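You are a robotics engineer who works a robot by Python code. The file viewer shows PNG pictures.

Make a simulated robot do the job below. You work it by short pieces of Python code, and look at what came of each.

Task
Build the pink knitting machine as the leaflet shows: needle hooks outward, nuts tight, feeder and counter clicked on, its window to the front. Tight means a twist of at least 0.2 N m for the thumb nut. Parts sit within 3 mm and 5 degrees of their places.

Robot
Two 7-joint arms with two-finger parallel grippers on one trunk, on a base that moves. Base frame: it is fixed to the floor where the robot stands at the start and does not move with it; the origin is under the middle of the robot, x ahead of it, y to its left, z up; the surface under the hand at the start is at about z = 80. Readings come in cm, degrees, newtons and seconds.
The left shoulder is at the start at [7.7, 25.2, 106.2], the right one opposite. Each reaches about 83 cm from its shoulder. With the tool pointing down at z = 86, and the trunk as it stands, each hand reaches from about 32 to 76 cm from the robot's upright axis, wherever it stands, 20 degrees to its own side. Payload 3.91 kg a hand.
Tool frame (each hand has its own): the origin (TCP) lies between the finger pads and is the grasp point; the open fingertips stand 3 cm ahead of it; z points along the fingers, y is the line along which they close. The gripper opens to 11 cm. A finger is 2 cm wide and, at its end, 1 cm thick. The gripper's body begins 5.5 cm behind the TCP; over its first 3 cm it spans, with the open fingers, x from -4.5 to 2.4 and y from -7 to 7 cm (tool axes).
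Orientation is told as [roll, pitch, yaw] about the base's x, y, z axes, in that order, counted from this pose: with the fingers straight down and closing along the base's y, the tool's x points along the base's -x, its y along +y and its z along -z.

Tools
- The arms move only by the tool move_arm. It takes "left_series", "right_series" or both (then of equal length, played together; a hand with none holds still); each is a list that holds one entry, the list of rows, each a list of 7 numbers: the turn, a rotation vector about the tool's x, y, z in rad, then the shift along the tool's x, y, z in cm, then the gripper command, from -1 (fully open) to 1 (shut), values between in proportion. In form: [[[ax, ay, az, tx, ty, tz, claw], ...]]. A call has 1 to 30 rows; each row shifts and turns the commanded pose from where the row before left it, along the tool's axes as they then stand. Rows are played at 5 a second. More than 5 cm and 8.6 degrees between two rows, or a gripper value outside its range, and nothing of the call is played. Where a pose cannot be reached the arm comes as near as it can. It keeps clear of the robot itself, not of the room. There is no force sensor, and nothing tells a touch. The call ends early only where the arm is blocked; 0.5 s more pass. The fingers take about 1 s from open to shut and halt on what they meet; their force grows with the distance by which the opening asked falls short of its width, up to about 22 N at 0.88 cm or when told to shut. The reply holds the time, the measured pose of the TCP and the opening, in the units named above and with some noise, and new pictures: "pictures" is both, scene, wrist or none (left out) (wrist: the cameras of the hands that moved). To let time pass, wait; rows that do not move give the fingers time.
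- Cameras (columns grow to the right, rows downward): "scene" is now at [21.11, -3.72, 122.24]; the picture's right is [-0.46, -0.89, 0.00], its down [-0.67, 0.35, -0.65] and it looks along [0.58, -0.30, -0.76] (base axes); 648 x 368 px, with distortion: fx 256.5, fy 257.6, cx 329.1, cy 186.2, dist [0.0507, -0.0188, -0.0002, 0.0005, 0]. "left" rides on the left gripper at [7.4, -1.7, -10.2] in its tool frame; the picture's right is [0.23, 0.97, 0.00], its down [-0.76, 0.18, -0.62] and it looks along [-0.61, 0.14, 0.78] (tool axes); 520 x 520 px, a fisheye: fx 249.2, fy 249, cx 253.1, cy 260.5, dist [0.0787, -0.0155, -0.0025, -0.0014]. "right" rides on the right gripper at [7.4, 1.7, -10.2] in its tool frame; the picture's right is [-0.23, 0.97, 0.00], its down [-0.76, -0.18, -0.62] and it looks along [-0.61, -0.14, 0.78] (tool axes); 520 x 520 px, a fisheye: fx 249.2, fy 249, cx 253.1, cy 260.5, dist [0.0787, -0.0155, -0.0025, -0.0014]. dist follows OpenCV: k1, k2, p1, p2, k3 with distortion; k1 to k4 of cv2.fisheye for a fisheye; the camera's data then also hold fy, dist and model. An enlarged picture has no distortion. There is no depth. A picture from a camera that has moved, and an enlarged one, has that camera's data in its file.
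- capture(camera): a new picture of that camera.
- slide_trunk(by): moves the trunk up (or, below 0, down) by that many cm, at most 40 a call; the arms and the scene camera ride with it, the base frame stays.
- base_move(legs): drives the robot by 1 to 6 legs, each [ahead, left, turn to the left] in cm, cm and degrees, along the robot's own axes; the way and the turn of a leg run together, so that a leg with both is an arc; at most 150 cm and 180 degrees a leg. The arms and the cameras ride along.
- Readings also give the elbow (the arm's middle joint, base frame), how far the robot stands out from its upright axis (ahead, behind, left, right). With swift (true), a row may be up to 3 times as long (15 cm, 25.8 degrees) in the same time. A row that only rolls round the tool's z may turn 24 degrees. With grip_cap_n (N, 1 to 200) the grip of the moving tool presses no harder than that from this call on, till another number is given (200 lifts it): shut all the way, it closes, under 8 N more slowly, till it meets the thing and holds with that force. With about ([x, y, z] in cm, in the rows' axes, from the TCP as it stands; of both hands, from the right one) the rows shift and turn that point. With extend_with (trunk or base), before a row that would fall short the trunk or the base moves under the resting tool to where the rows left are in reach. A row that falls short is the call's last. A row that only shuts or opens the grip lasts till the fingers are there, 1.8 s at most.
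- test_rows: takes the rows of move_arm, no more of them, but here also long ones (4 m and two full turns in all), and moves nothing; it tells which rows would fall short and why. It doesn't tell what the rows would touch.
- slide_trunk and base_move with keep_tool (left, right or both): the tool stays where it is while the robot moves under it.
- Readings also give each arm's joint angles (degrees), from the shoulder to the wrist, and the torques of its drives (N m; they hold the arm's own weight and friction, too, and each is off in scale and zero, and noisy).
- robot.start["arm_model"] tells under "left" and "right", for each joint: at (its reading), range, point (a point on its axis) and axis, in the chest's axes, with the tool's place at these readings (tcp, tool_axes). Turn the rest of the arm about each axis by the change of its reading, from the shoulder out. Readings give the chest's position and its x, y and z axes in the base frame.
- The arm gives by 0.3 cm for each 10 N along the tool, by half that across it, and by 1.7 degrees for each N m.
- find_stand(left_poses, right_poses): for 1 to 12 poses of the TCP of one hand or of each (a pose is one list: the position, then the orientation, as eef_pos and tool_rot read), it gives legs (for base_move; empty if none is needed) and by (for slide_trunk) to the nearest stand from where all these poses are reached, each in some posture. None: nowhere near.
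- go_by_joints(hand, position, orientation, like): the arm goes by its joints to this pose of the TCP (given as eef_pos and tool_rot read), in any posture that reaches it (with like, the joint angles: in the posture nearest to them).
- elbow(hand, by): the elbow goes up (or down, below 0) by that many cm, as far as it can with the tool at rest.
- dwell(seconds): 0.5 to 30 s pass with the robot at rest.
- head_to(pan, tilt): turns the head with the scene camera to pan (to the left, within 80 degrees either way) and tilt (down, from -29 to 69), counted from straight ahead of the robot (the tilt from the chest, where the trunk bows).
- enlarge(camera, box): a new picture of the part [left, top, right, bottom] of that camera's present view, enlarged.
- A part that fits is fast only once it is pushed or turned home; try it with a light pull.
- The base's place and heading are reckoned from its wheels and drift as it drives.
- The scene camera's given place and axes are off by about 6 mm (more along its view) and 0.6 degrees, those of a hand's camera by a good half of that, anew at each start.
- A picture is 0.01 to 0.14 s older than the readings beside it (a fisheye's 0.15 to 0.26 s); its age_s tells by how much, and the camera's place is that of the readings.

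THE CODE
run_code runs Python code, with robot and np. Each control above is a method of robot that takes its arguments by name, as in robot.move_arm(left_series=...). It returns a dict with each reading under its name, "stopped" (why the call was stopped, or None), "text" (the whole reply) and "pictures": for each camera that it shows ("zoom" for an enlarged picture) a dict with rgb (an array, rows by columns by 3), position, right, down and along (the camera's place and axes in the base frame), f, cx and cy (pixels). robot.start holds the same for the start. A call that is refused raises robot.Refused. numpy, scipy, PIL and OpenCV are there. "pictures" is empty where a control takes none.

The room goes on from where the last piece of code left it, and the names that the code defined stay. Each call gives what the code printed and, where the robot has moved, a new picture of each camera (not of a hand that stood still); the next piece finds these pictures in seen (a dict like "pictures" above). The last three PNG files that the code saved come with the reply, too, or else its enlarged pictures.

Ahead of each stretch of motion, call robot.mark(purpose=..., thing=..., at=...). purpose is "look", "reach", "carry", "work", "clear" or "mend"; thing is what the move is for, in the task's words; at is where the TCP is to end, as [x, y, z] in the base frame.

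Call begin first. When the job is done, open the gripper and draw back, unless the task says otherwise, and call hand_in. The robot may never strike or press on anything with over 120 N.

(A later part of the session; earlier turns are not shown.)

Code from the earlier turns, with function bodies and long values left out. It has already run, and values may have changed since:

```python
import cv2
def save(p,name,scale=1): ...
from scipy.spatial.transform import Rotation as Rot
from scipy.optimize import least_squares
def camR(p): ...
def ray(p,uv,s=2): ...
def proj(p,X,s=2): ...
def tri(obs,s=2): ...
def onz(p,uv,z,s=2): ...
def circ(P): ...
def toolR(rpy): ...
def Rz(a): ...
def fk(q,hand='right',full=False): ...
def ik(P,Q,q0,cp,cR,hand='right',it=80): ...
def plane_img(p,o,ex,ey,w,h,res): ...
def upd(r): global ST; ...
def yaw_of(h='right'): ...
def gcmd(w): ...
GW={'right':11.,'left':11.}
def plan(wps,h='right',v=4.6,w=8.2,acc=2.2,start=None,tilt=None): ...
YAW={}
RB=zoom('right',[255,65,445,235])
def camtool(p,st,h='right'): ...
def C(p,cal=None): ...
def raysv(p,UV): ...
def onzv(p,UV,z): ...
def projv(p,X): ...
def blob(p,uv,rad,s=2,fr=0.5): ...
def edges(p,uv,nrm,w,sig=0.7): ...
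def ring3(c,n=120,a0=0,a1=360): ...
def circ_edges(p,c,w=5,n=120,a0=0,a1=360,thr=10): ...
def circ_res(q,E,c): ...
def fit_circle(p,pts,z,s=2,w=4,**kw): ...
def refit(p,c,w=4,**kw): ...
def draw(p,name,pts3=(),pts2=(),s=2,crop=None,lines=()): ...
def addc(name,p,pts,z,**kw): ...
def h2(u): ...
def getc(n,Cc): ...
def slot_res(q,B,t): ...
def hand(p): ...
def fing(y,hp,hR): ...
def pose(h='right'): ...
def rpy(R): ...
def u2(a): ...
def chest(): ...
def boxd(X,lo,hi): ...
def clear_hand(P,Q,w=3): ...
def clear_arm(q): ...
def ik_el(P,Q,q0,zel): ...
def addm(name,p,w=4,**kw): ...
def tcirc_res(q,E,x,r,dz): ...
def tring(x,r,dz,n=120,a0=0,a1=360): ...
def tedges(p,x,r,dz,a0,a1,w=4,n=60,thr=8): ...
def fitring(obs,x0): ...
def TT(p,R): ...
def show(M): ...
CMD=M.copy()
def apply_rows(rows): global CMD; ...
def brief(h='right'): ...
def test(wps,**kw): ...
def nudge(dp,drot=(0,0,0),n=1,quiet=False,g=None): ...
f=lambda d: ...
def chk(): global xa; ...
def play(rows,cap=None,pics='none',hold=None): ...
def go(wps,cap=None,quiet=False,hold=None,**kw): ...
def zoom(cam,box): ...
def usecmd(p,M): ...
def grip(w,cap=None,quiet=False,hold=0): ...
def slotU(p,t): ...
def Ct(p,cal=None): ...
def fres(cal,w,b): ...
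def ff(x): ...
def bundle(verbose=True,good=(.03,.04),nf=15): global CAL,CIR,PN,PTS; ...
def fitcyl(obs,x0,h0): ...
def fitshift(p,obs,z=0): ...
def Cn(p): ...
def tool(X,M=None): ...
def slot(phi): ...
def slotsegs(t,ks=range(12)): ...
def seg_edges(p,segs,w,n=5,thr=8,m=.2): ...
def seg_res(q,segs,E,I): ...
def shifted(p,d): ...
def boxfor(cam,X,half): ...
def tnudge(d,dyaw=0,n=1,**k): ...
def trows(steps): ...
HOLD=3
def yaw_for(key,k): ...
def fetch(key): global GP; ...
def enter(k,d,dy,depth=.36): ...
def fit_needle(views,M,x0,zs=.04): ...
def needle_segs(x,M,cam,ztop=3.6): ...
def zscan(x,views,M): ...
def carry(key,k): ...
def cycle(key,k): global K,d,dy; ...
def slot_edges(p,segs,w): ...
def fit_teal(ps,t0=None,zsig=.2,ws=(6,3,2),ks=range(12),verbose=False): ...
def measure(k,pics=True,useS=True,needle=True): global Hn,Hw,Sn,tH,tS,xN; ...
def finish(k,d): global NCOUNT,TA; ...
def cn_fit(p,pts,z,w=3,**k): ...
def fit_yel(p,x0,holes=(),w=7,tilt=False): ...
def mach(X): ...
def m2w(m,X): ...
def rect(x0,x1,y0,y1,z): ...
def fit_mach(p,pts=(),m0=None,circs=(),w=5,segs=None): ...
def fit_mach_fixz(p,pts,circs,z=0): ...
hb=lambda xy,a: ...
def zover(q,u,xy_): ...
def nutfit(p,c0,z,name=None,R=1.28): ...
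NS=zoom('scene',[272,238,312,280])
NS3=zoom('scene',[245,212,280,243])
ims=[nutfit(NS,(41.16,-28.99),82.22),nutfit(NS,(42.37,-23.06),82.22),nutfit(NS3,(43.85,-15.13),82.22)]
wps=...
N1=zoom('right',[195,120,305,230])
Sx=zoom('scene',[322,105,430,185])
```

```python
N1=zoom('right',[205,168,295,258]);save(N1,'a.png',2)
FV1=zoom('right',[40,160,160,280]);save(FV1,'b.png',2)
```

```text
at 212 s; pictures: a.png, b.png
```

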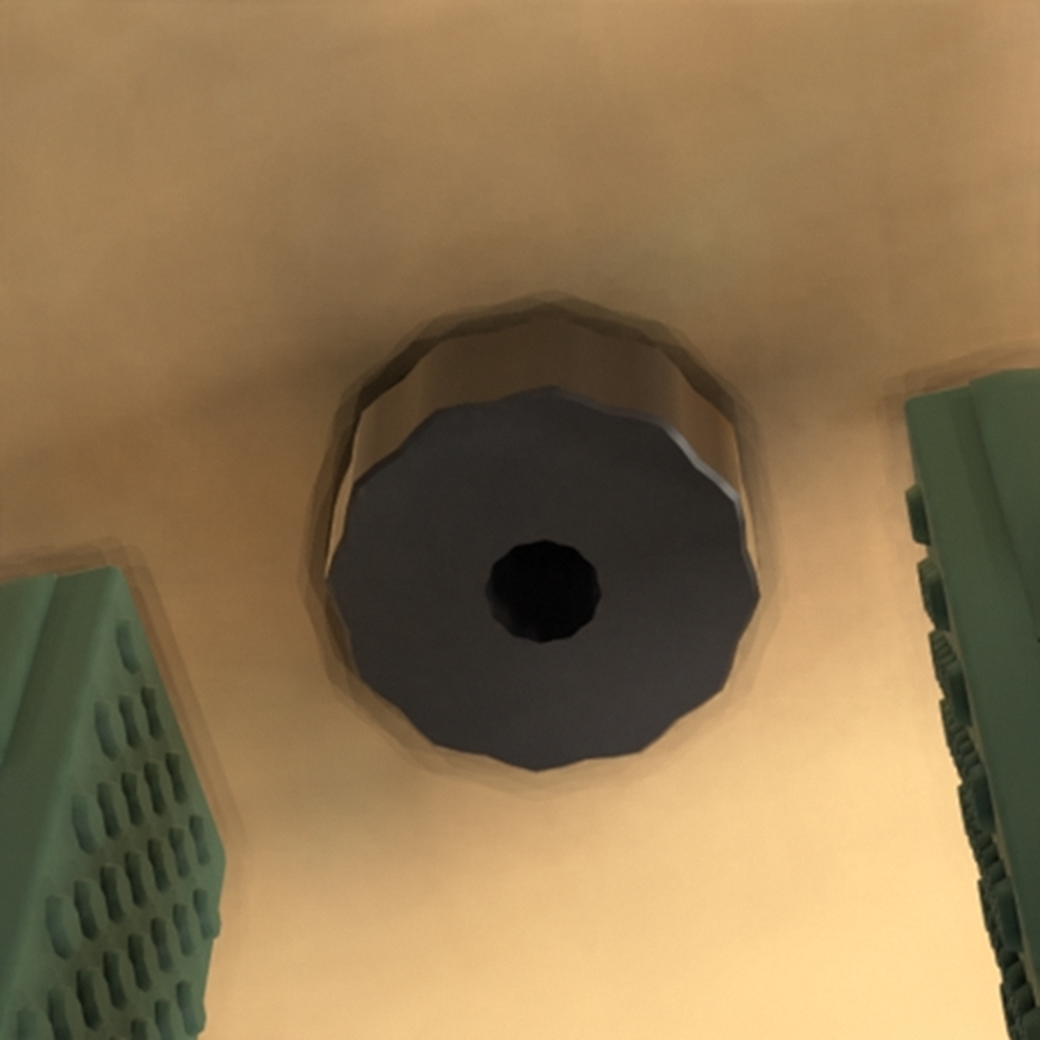

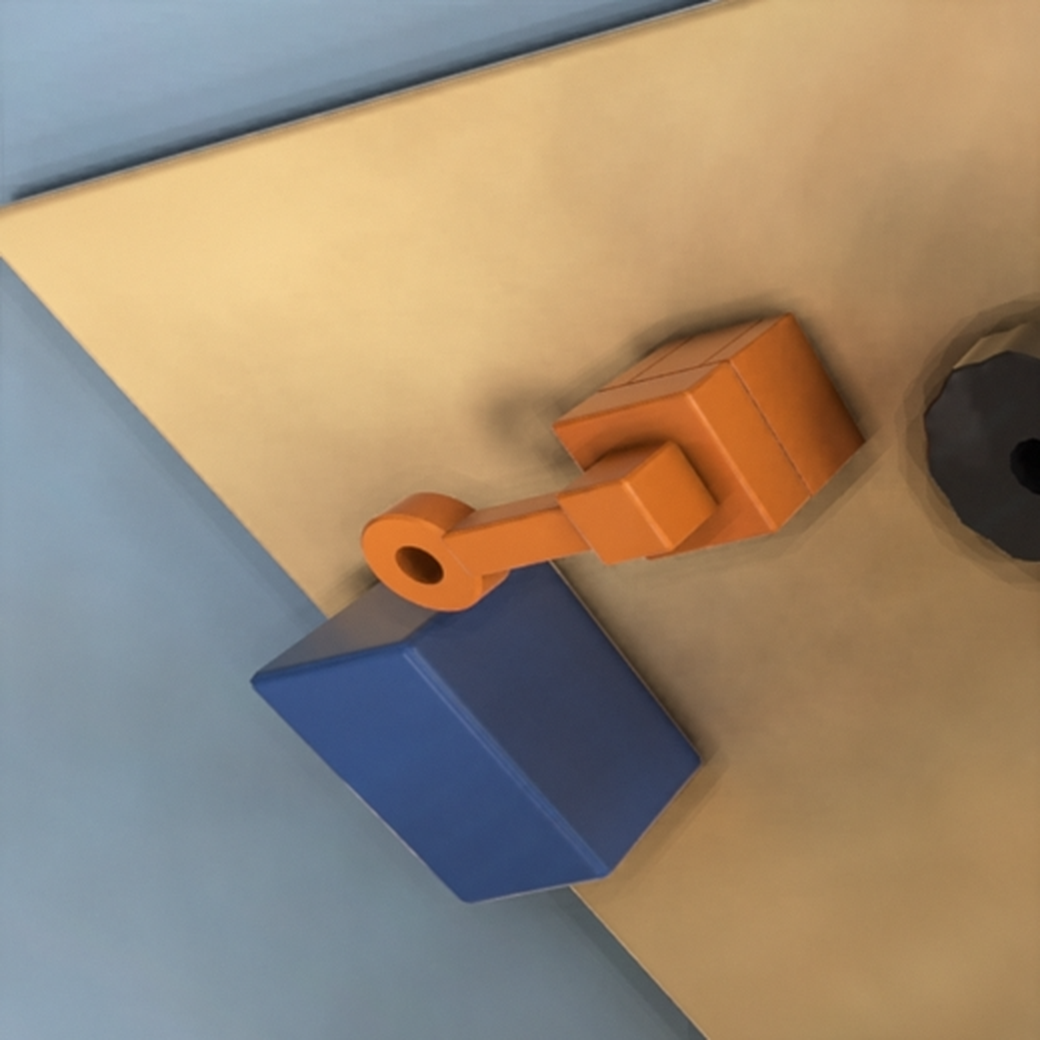

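```python
V=np.array([(760,594),(736,497),(664,424),(552,386),(441,409),(356,485),(328,580),(356,675),(433,744),(539,771),(643,750),(723,689)],float)
q=C(N1)
for z in (81.9,82.0,82.1,82.22):
    X=onzv(q,(V+.5)/2-.5,z);c=X.mean(0);print(z,c.round(3),np.linalg.norm(X-c,axis=1).mean().round(3),tool(c).round(2),(np.degrees(np.arctan2(*(X-c)[:,1::-1].T))%30).round(0))
hb=blob(N1,(543,591),45);print(hb, onzv(q,hb[None],82.1))
# fingertip corners on the pad planes
def ontool(q,uv,ax,val,s=2,M=None):
    M=CMD if M is None else M
    o,d=ray(q,uv,s);o=tool(o,M);d=d@M[:3,:3];return o+d*(val-o[ax])/d[ax]
for uv,y in [((120,568),-2.0),((226,860),-2.0),((905,402),2.0),((55,575),-2.3)]:print(uv,ontool(q,uv,1,y).round(2),ontool(q,uv,2,3).round(2))
# scene R
qs=C(NS)
for uv in [(504,99),(560,112),(587,152),(590,196),(571,240),(530,280),(470,293),(415,276),(389,237),(383,190),(399,149),(448,106)]:
    pass
Vs=np.array([(504,99),(559,112),(587,152),(591,199),(570,246),(528,281),(470,293),(416,276),(388,237),(383,190),(400,149),(448,106)],float)
X=onzv(qs,(Vs+.5)/2-.5,82.22);c=X.mean(0);print(c,np.linalg.norm(X-c,axis=1).round(2))
```

```text
81.9 [ 42.35  -23.073  81.9  ] 1.282 [-0.49 -0.1   4.5 ] [ 0.  0. 29.  0. 29.  0. 30. 29. 30.  1.  1. 30.]
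82.0 [ 42.295 -23.074  82.   ] 1.273 [-0.44 -0.09  4.4 ] [ 0.  0. 29.  0. 29.  0. 30. 29. 30.  1.  1. 30.]
82.1 [ 42.24  -23.076  82.1  ] 1.264 [-0.38 -0.08  4.3 ] [ 0.  0. 29.  0. 29.  0. 30. 29. 30.  1.  1. 30.]
82.22 [ 42.174 -23.078  82.22 ] 1.254 [-0.32 -0.06  4.18] [ 0.  0. 29.  0. 29.  0. 30. 29. 30.  1.  1. 30.]
[271.417 295.043] [[ 42.255 -23.081  82.1  ]]
(120, 568) [ 1.07 -2.    2.72] [ 0.93 -2.08  3.  ]
(226, 860) [-0.8 -2.   2.7] [-0.99 -2.09  3.  ]
(905, 402) [ 2.8   2.   -0.82] [0.94 2.12 3.  ]
(55, 575) [ 1.17 -2.3   2.59] [ 0.97 -2.43  3.  ]
[ 42.428 -23.189  82.22 ] [1.26 1.33 1.29 1.28 1.27 1.28 1.27 1.29 1.27 1.28 1.28 1.32]
at 212 s; pictures: none, as the robot has not moved
```

```python
tgt=CMD[:3,3]+CMD[:3,:3]@np.array([-0.02,-0.09,2.0])
go([dict(p=tgt,yaw=15,g=3.4)],hold=1)
grip(0,cap=18,hold=1)
N2=zoom('right',[205,168,295,258]);save(N2,'a.png',2)
```

```text
t 213.3 pos [ 42.074 -23.26   84.58 ] rpy [-0.15  0.11 15.26] err [ 0.181 -0.078  0.18 ] [-0.17  0.07  0.26] w 3.45 q [111.1, 18.8, -113.6, 104.8, 82.4, -67.2, 134.1] elz 116.14 tq [15.0, 0.6, 7.27, 0.67, -0.02, 0.0, 0.03] 
t 214.3 pos [ 42.073 -23.262  84.579] rpy [-0.16  0.12 15.26] err [ 0.18  -0.08   0.179] [-0.18  0.07  0.26] w 2.52 q [111.1, 18.8, -113.6, 104.8, 82.4, -67.2, 134.1] elz 116.14 tq [15.33, 0.11, 7.28, 0.43, -0.02, -0.01, 0.03]
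at 214 s; pictures: scene, right, a.png
```

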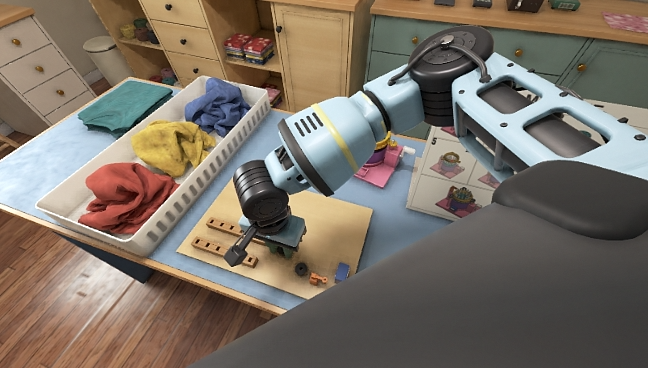

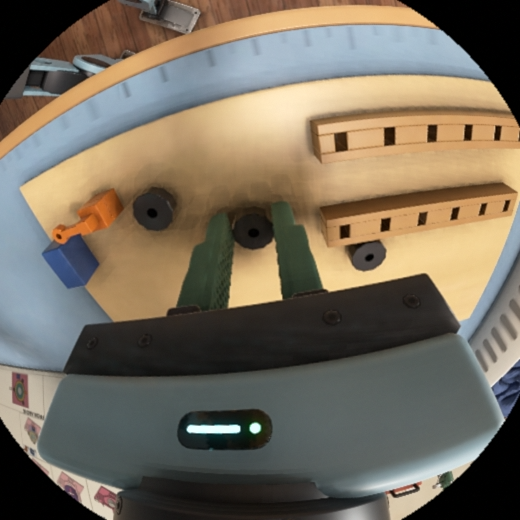

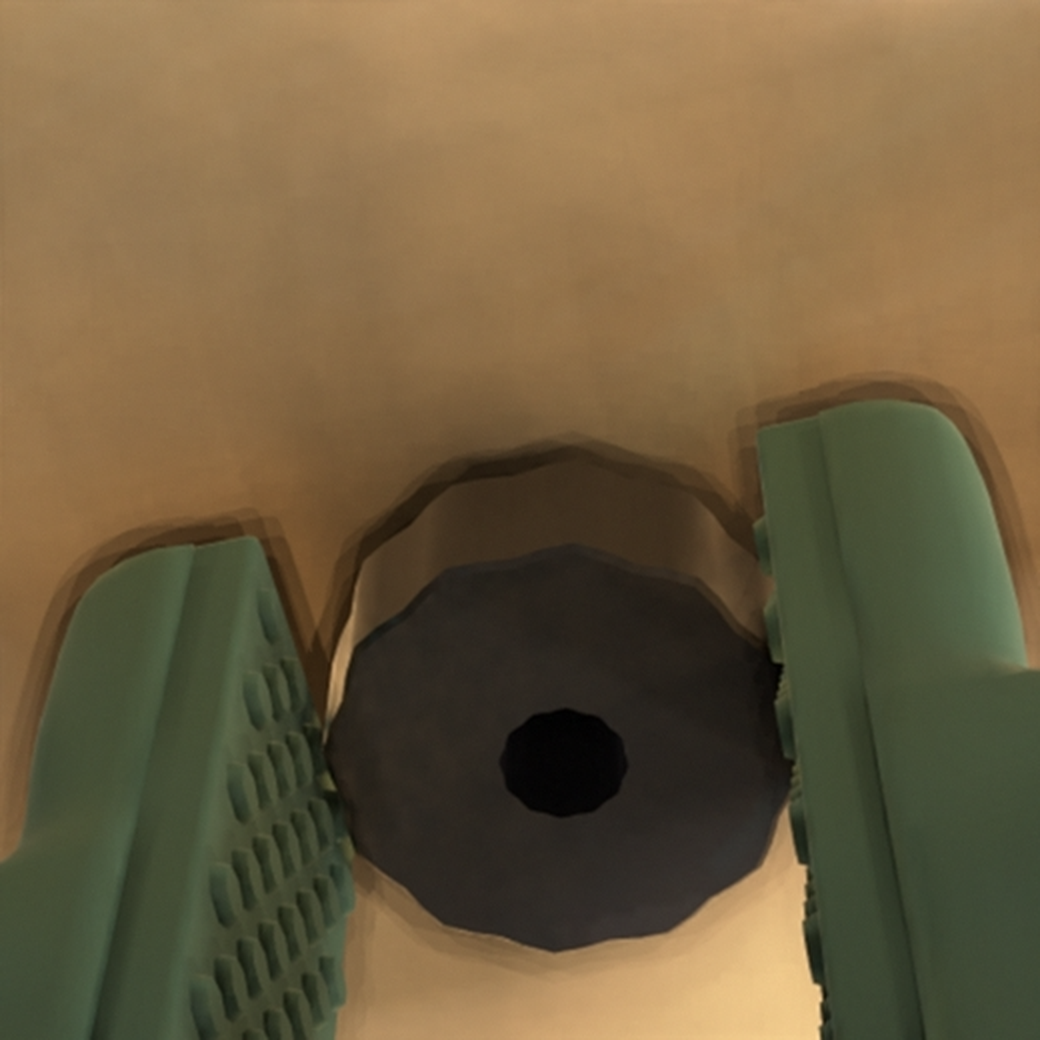

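```python
RN_=1.285
def nut_from(p,V,R=RN_,z0=None,s=2,M=None):
    """V: visible top-face corners (2x px). Level regular 12-gon of radius R; returns centre, phase(deg mod 30), rms px"""
    q=C(p);V=(np.array(V,float)+.5)/s-.5
    z0=(p['cmd'][2,3]-2.45) if z0 is None else z0
    X=onzv(q,V,z0);cc,r,_=circ(X);a=np.degrees(np.arctan2(X[:,1]-cc[1],X[:,0]-cc[0]))
    ph=np.degrees(np.angle(np.exp(1j*np.radians(a*12)).mean()))/12;k=np.round((a-ph)/30)
    def f(x):
        A=np.radians(x[3]+30*k);return (projv(q,np.c_[x[0]+R*np.cos(A),x[1]+R*np.sin(A),np.full(len(A),x[2])])-V).ravel()
    s_=least_squares(f,[cc[0],cc[1],z0,ph]);return s_.x[:3],s_.x[3]%30,np.sqrt((s_.fun**2).mean())
c,ph,e=nut_from(N2,[(572,545),(694,582),(444,571),(352,648),(327,745),(357,846),(443,924),(555,951),(671,930),(762,866)]);print(c,ph,e,tool(c))
NT=tool(c)
ST1=np.array([73.60,-20.32]);ST2=np.array([85.35,-19.63]);ST3=np.array([80.07,-30.15])
def tcp_for(xy,yaw,z,nt=None,rp=(0,0)):
    nt=NT if nt is None else nt;R=toolR([rp[0],rp[1],yaw]);return np.r_[xy,z]-R@nt
P=tcp_for(ST1,65,92.95);print(P)
wps=[dict(dp=[0,0,6],yaw=15,b=3),dict(p=[P[0]-8,P[1]-0.6,P[2]+1.0],yaw=60,b=6),dict(p=P,yaw=65)]
test(wps)
robot.mark(purpose='carry',thing='thumb nut',at=[float(x) for x in tcp_for(ST1,65,90.2)])
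go(wps)
N3=zoom('right',[195,135,315,255]);save(N3,'a.png',2)
Sx=zoom('scene',[335,110,405,165]);save(Sx,'b.png',2)
```

```text
[ 42.358 -23.051  81.832] 0.03047810326153571 1.2880707512603105 [-0.483  0.006  2.568]
[ 73.401 -20.761  95.518]
11 every row is in reach
t 217.2 pos [ 73.414 -20.98   95.592] rpy [ 0.14  0.26 65.1 ] err [ 0.012 -0.219  0.074] [-0.17  0.23  0.1 ] w 2.52 q [118.9, 42.8, -107.1, 76.8, 97.9, -79.1, 28.9] elz 120.16 tq [17.49, -1.71, 7.28, -0.53, -0.03, -0.02, 0.06]
at 217 s; pictures: scene, right, a.png, b.png
```

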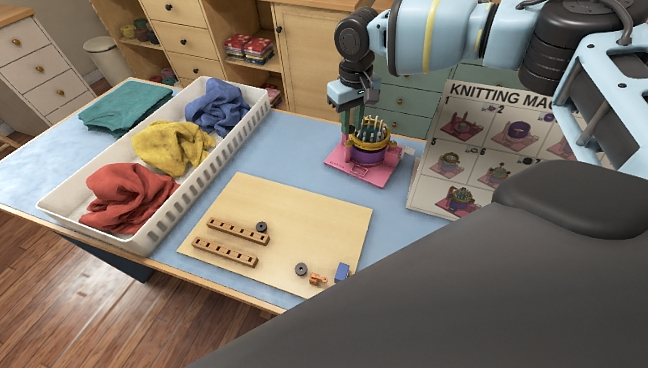

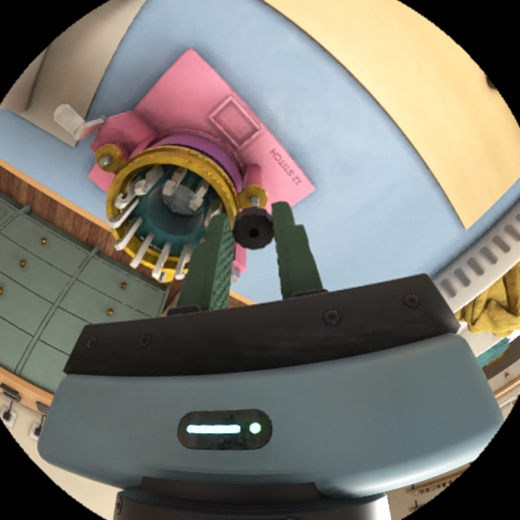

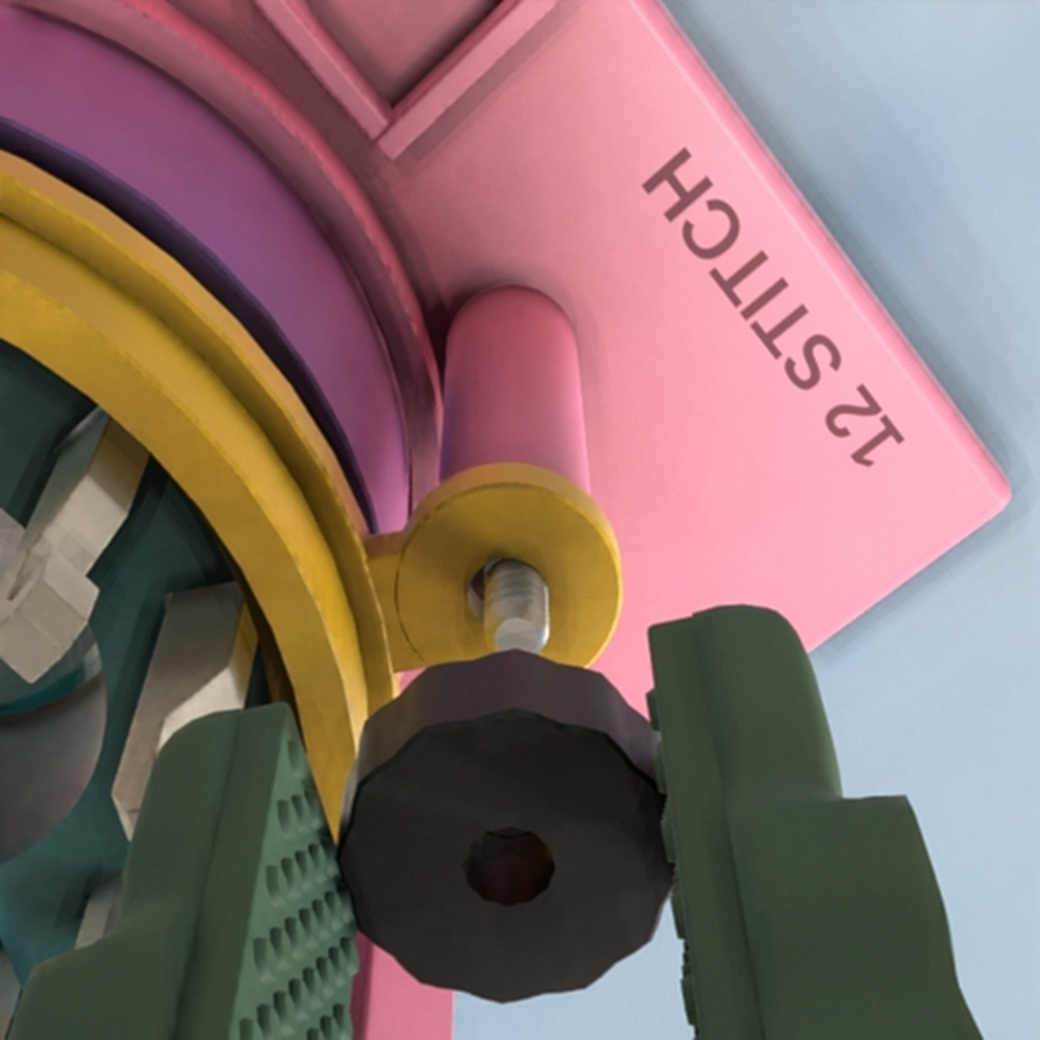

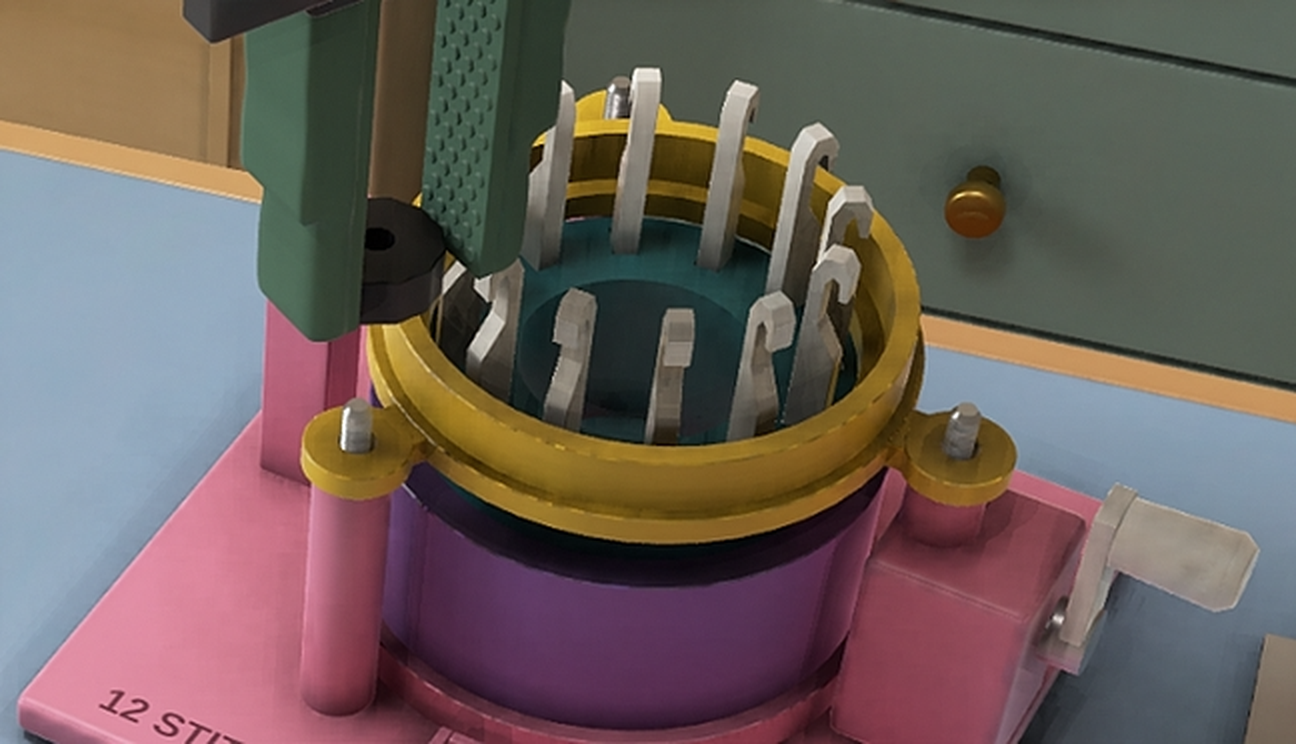

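```python
qh,qs=C(N3),C(Sx)
S_,e1=tri([(qh,(519,635)),(qs,(357,405))]);H_,e2=tri([(qh,(510,866)),(qs,(379,239))])
print('stud',S_,e1,'hole',H_,e2,tool(H_),'diff',S_-H_)
c,ph,e=nut_from(N3,[(516,709),(593,733),(436,727),(367,783),(339,854),(361,927),(424,982),(503,1001),(585,987),(647,936)]);print(c,ph,e,tool(c))
for z in (89.0,89.1,89.2):print(onz(qh,(519,635),z))
cE,E=fit_circle(N3,[(510,483),(620,580),(400,580),(590,660),(440,505)],88.05,a0=0,a1=360);print(cE,len(E))
print(tri([(qh,(509,587)),(qs,(356,441))]))
```

```text
stud [ 73.493 -20.361  89.244] [0.072 0.072] hole [ 73.417 -20.616  93.443] [0.079 0.079] [-0.137  0.046  2.075] diff [ 0.076  0.255 -4.199]
[ 73.672 -20.208  92.746] 19.832238259038906 1.865186738050227 [-0.616 -0.012  2.772]
[ 73.555 -20.191  89.   ]
[ 73.526 -20.23   89.1  ]
[ 73.497 -20.269  89.2  ]
[ 73.647 -20.252  88.05    1.065] 63
(array([ 73.549, -20.395,  88.275]), array([0.043, 0.043]))
at 217 s; pictures: none, as the robot has not moved
```

```python
NT=np.array([-0.40,0.01,2.43])
go([dict(dp=[0.03,0.22,-2.25],yaw=65)])
N4=zoom('right',[205,160,295,250]);save(N4,'a.png',2)
Sx2=zoom('scene',[335,125,367,155]);save(Sx2,'b.png',2)
```

```text
t 218.3 pos [ 73.449 -20.617  93.406] rpy [ 0.06  0.16 65.14] err [ 0.018 -0.077  0.138] [-0.12  0.12  0.14] w 2.52 q [116.4, 41.9, -107.1, 75.3, 96.9, -77.1, 28.6] elz 118.99 tq [17.2, -0.01, 7.26, -0.51, 0.01, -0.05, 0.02]
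at 218 s; pictures: scene, right, a.png, b.png
```

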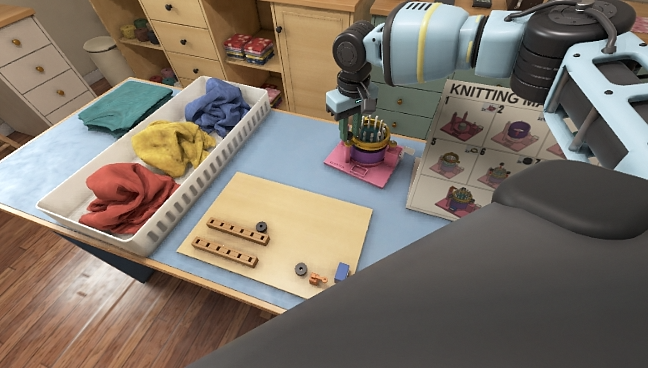

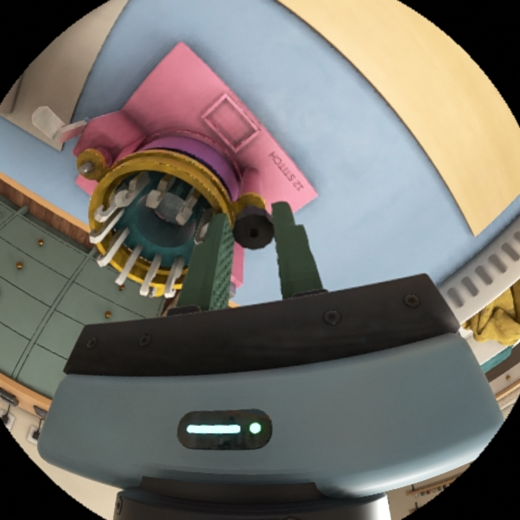

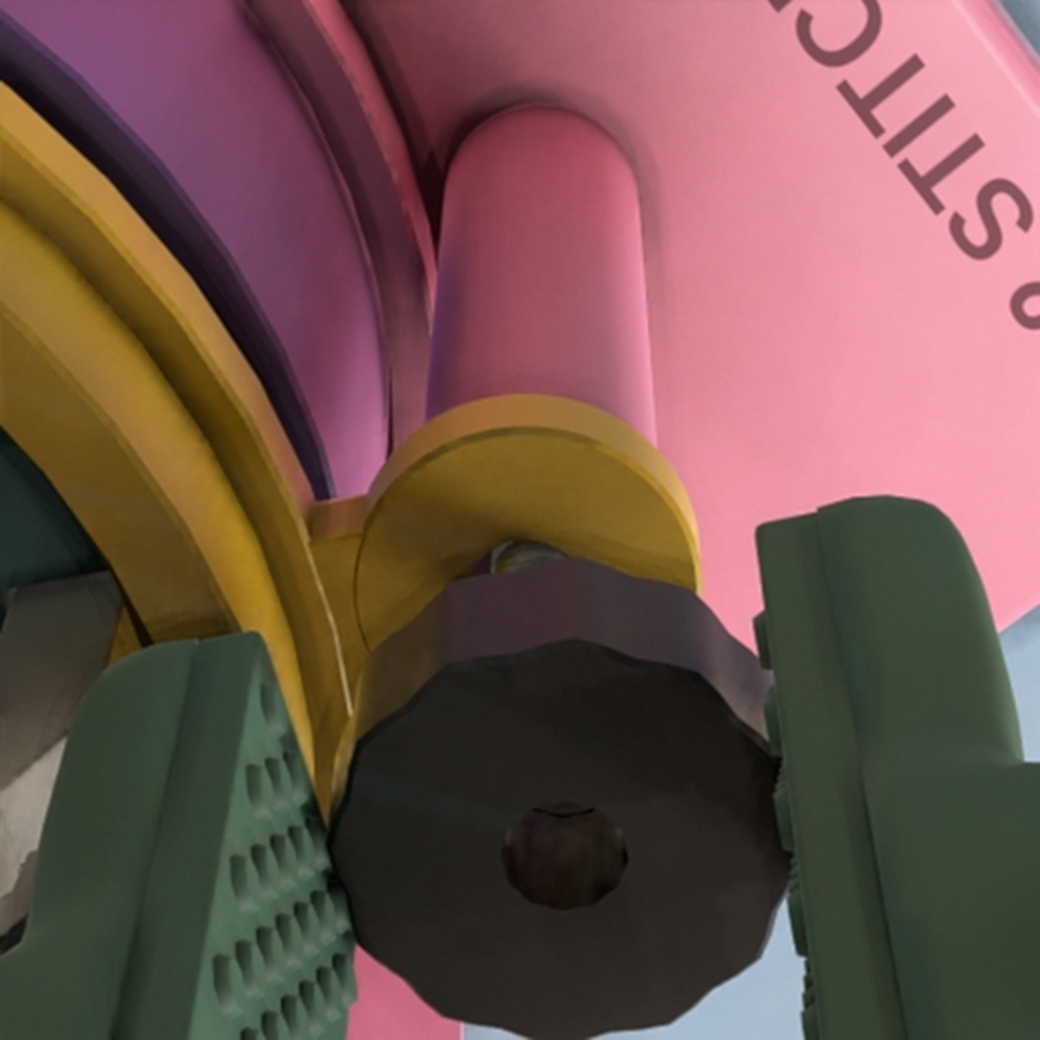

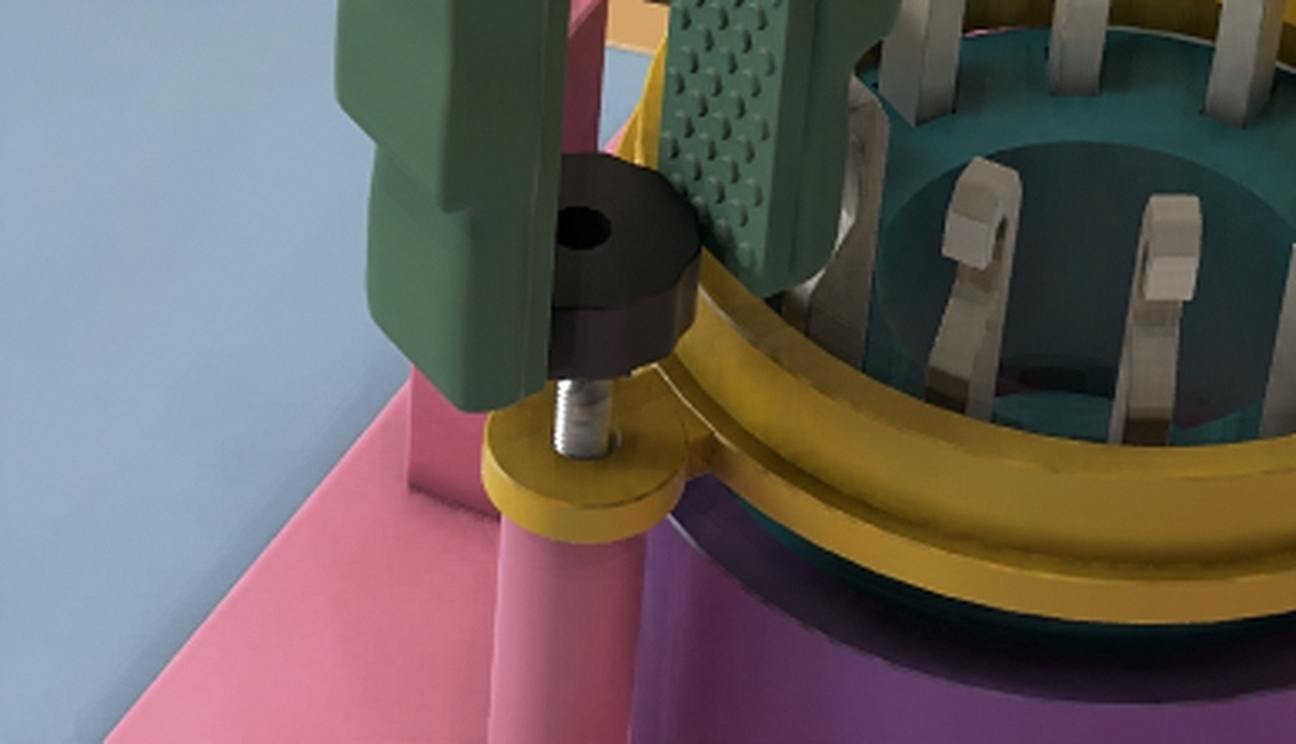

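```python
def axis_off(views,Hguess,Sxy):
    """views: (pic, nut uv, [axis uv...]); least squares horizontal shift that puts the nut on the stud axis"""
    A=[];b=[]
    for p,un,us in views:
        q=C(p);o,dn=ray(q,un,2);an=np.arctan2(dn[1],dn[0]);aa=[]
        for u in us:
            d=ray(q,u,2)[1];aa.append(np.arctan2(d[1],d[0]))
        D=np.linalg.norm(np.array(Sxy)-o[:2]);offs=(np.array(aa)-an)*D;n=np.array([-np.sin(an),np.cos(an)])
        print(p['cam'],'az',np.degrees(an).round(1),'offsets',offs.round(3));A.append(n);b.append(offs.mean())
    return np.linalg.lstsq(np.array(A),np.array(b),rcond=None)[0]
d=axis_off([(N4,(565,856),[(540.5,410),(540,200),(535,560)]),(Sx2,(582,228),[(583,420),(572,560),(562,730)])],None,ST1);print(d)
```

```text
right az 52.6 offsets [-0.147 -0.164 -0.175]
scene az 29.0 offsets [-0.15  -0.138 -0.159]
[ 0.128 -0.099]
at 218 s; pictures: none, as the robot has not moved
```

```python
for z in (87.9,88.05):
    c4,E=fit_circle(N4,[(530,430),(697,570),(358,590),(420,468),(650,475)],z,a0=130,a1=330);c3,E3=fit_circle(N3,[(510,483),(620,580),(400,580),(590,660),(440,505)],z+0.06,a0=130,a1=330)
    print(z,c4.round(3),len(E),c3.round(3),len(E3))
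print('nut in CMD frame',CMD[:3,3]+CMD[:3,:3]@NT, onz(C(N4),(565,856),CMD[2,3]-2.43))
```

```text
87.9 [ 73.725 -20.327  87.9     1.088] 94 [ 73.677 -20.224  87.96    1.067] 81
88.05 [ 73.677 -20.386  88.05    1.077] 94 [ 73.635 -20.279  88.11    1.058] 81
nut in CMD frame [ 73.591 -20.174  90.838] [ 73.592 -20.128  90.838]
at 218 s; pictures: none, as the robot has not moved
```

```python
go([dict(dp=[0.08,-0.14,-0.3],yaw=65,stop=True),dict(dp=[0,0,-0.7],yaw=65,v=0.35)])
N5=zoom('right',[205,170,295,260]);save(N5,'a.png',2)
Sx3=zoom('scene',[335,125,367,155]);save(Sx3,'b.png',2)
```

```text
t 219.6 pos [ 73.618 -20.693  92.502] rpy [ 0.18  0.4  65.18] err [ 0.107 -0.013  0.234] [-0.29  0.33  0.18] w 2.52 q [115.3, 41.8, -107.1, 74.8, 96.6, -76.4, 28.2] elz 118.43 tq [17.86, 0.29, 7.46, -1.08, -0.3, 0.3, 0.02]
at 220 s; pictures: scene, right, a.png, b.png
```

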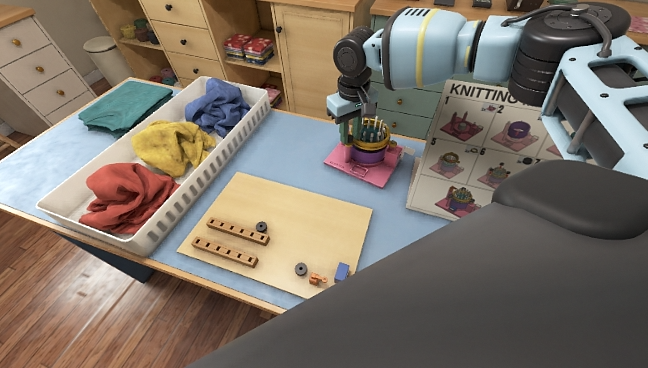

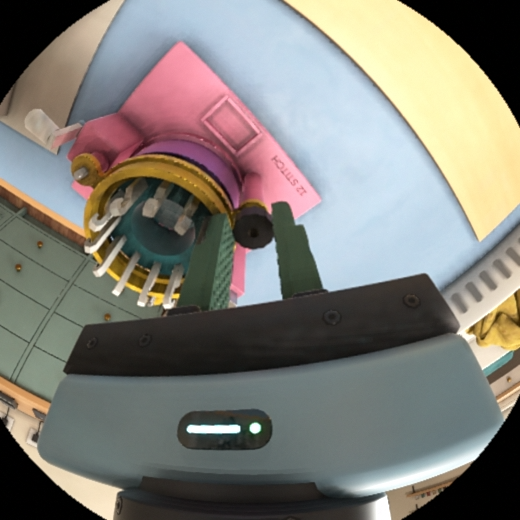

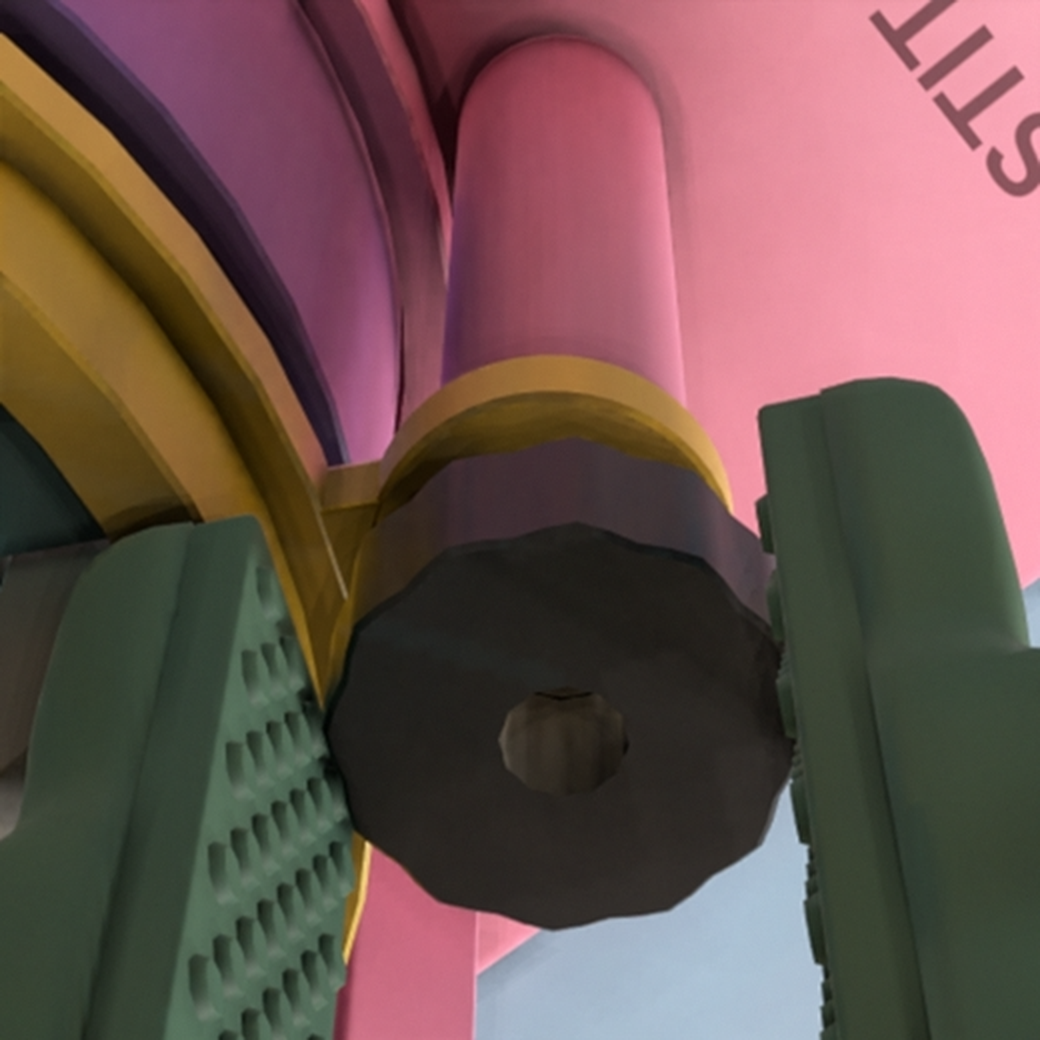

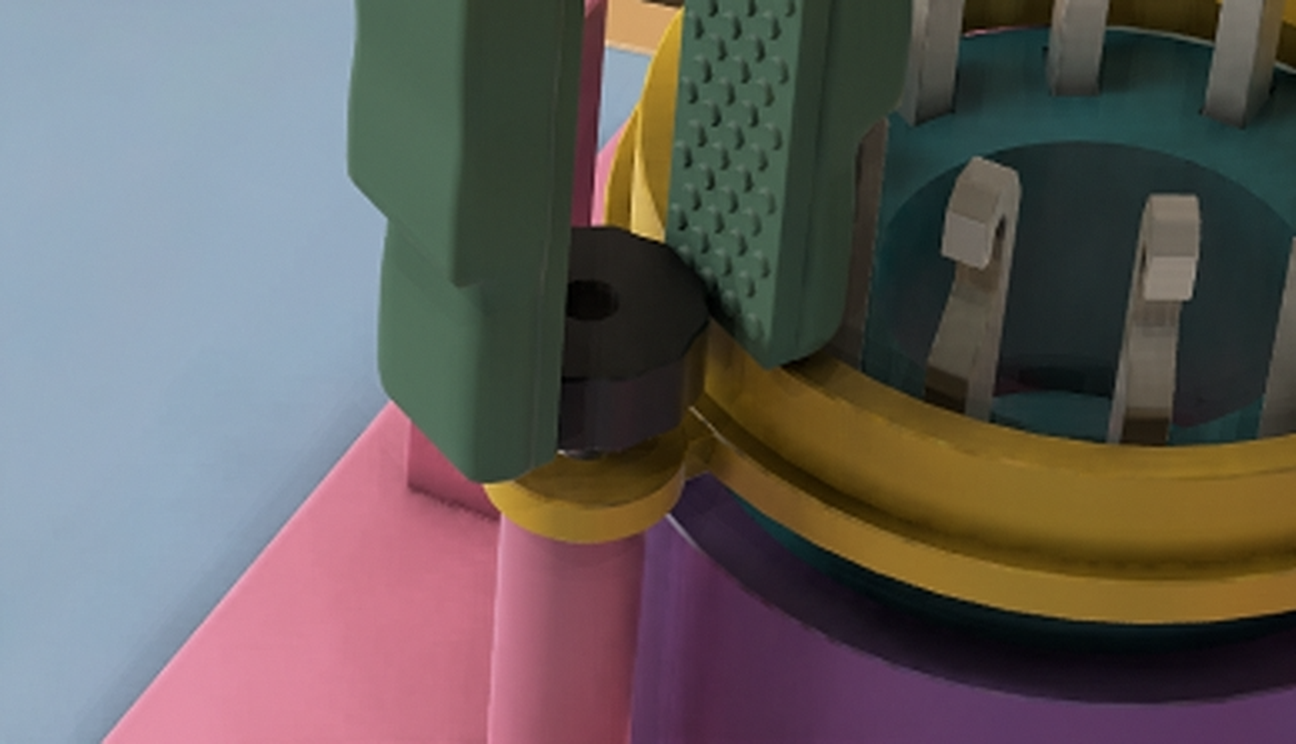

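```python
def aplay(rows,a,cap=None,hold=HOLD):
    """rows about the tool point a"""
    global CMD
    rows=[list(map(float,r)) for r in rows];rows+= [[0,0,0,0,0,0,rows[-1][6]]]*hold
    n=int(np.ceil(len(rows)/30));m=int(np.ceil(len(rows)/n));T=np.eye(4);T[:3,3]=a
    for i in range(0,len(rows),m):
        kw=dict(right_series=[rows[i:i+m]],pictures='none',about=[float(x) for x in a])
        if cap:kw['grip_cap_n']=cap
        r=upd(robot.move_arm(**kw))
        for x in rows[i:i+m]:
            M=np.eye(4);M[:3,:3]=Rot.from_rotvec(x[:3]).as_matrix();M[:3,3]=x[3:6];CMD[:]=CMD@T@M@np.linalg.inv(T);YAW['right']-=np.degrees(x[2])
        if r['stopped'] or 'short' in r['text']: print(r['text']);raise RuntimeError('stopped')
    return r
def prof(total,mx):
    n=max(1,int(np.ceil(abs(total)/mx)))
    if n>=3:
        n+=1;w=np.ones(n);w[0]=w[-1]=.55
    else:w=np.ones(n)
    return total*w/w.sum()
def roll(deg,mx=20,g=None):
    g=GW['right'] if g is None else g
    return [[0,0,np.radians(d),0,0,0,gcmd(g)] for d in prof(deg,mx)]   # + is clockwise from above
robot.mark(purpose='work',thing='thumb nut',at=[float(x) for x in CMD[:3,3]])
d=CMD[:3,:3].T@np.array([-0.06,-0.05,-0.12])
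rows=[[0,0,np.radians(6),*d,gcmd(0)]]+roll(84,15)
aplay(rows,NT);brief()
N6=zoom('right',[205,170,295,260]);save(N6,'a.png',2)
Sx4=zoom('scene',[335,125,367,155]);save(Sx4,'b.png',2)
```

```text
t 221.9 pos [ 73.345 -20.466  92.263] rpy [ -0.16   0.24 -24.73] err [ 0.1   -0.262  0.116] [-0.05  0.28  0.27] w 2.52 q [117.0, 40.5, -110.3, 74.0, 98.7, -74.5, 118.1] elz 119.05 tq [18.18, -0.74, 7.15, -0.72, -0.15, 0.12, 0.04]
at 222 s; pictures: scene, right, a.png, b.png
```

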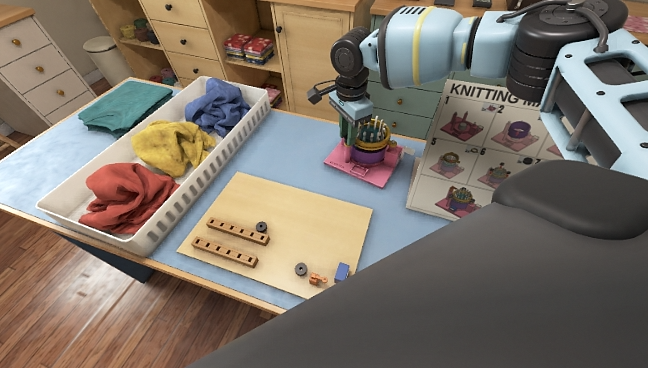

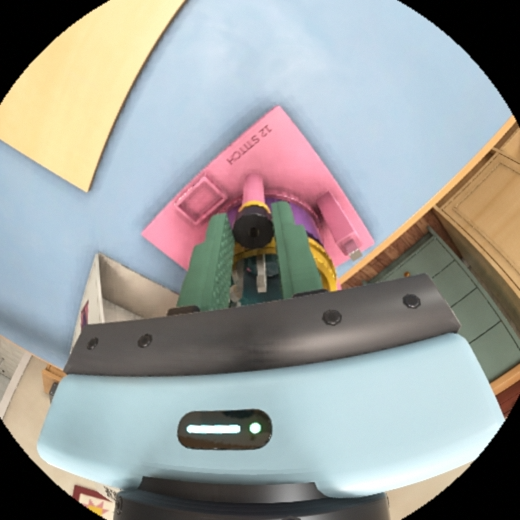

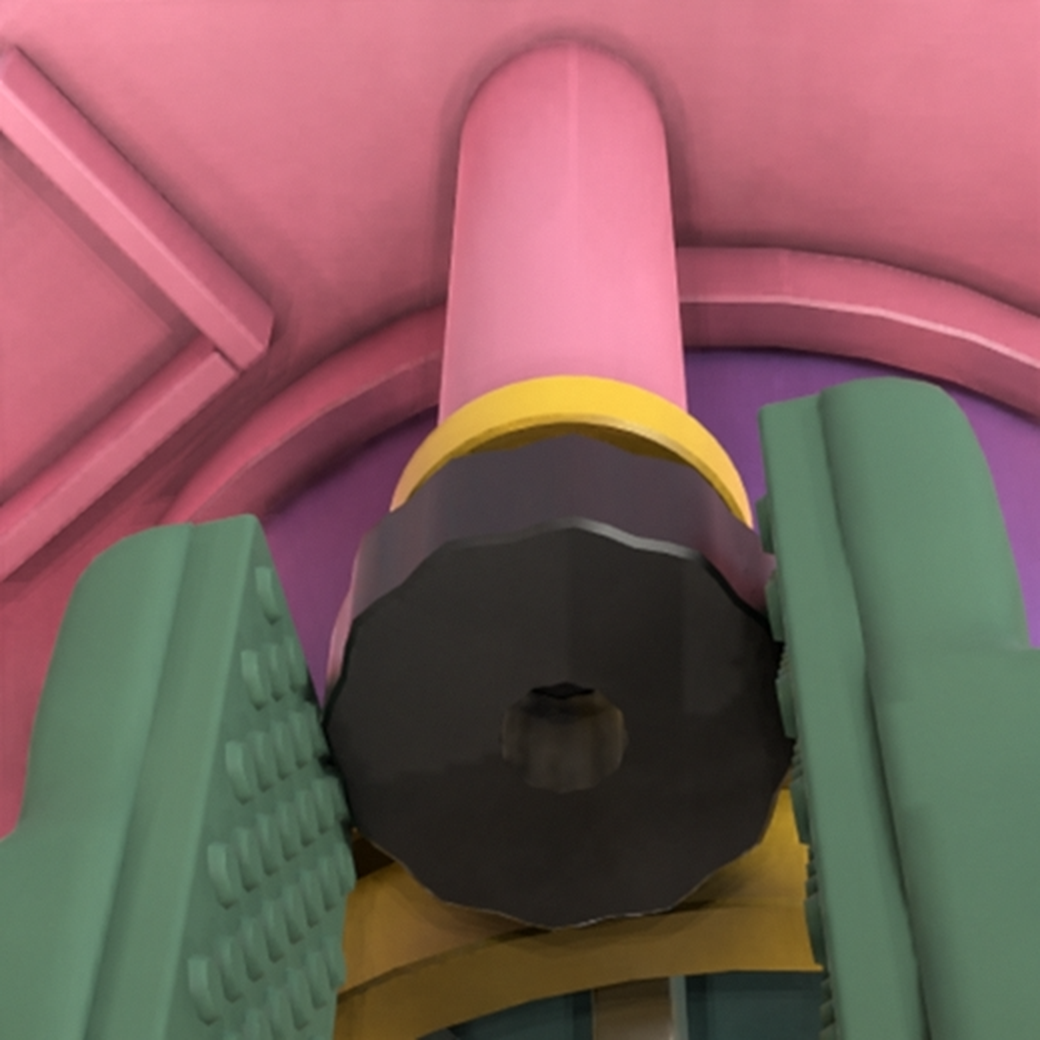

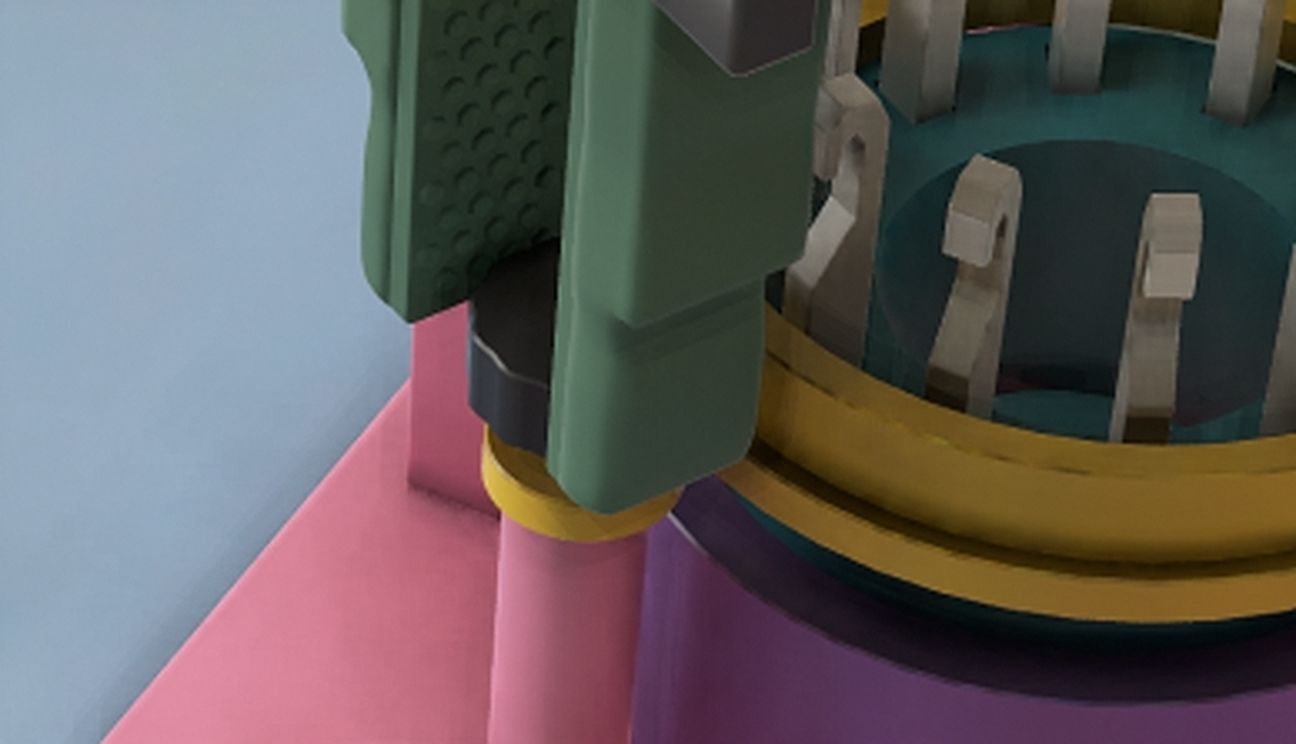

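```python
rows=roll(30,15)
for r_ in rows:r_[5]=0.3/len(rows)
aplay(rows,NT);brief()
N7=zoom('right',[205,170,295,260]);save(N7,'a.png',2)
Sx5=zoom('scene',[335,125,367,155]);save(Sx5,'b.png',2)
r=robot.capture(camera='scene');print(r.keys())
```

```text
t 223.0 pos [ 73.557 -20.409  92.279] rpy [ -0.06  -0.13 -55.26] err [ 0.183 -0.368  0.431] [-0.14 -0.02 -0.26] w 2.52 q [117.7, 39.7, -112.0, 73.1, 99.7, -73.8, 148.1] elz 119.47 tq [15.15, -1.22, 5.59, -0.34, 0.04, 0.12, 0.06] 
dict_keys(['stopped', 'text', 'taken', 'pictures'])
at 223 s; pictures: scene, right, a.png, b.png
```

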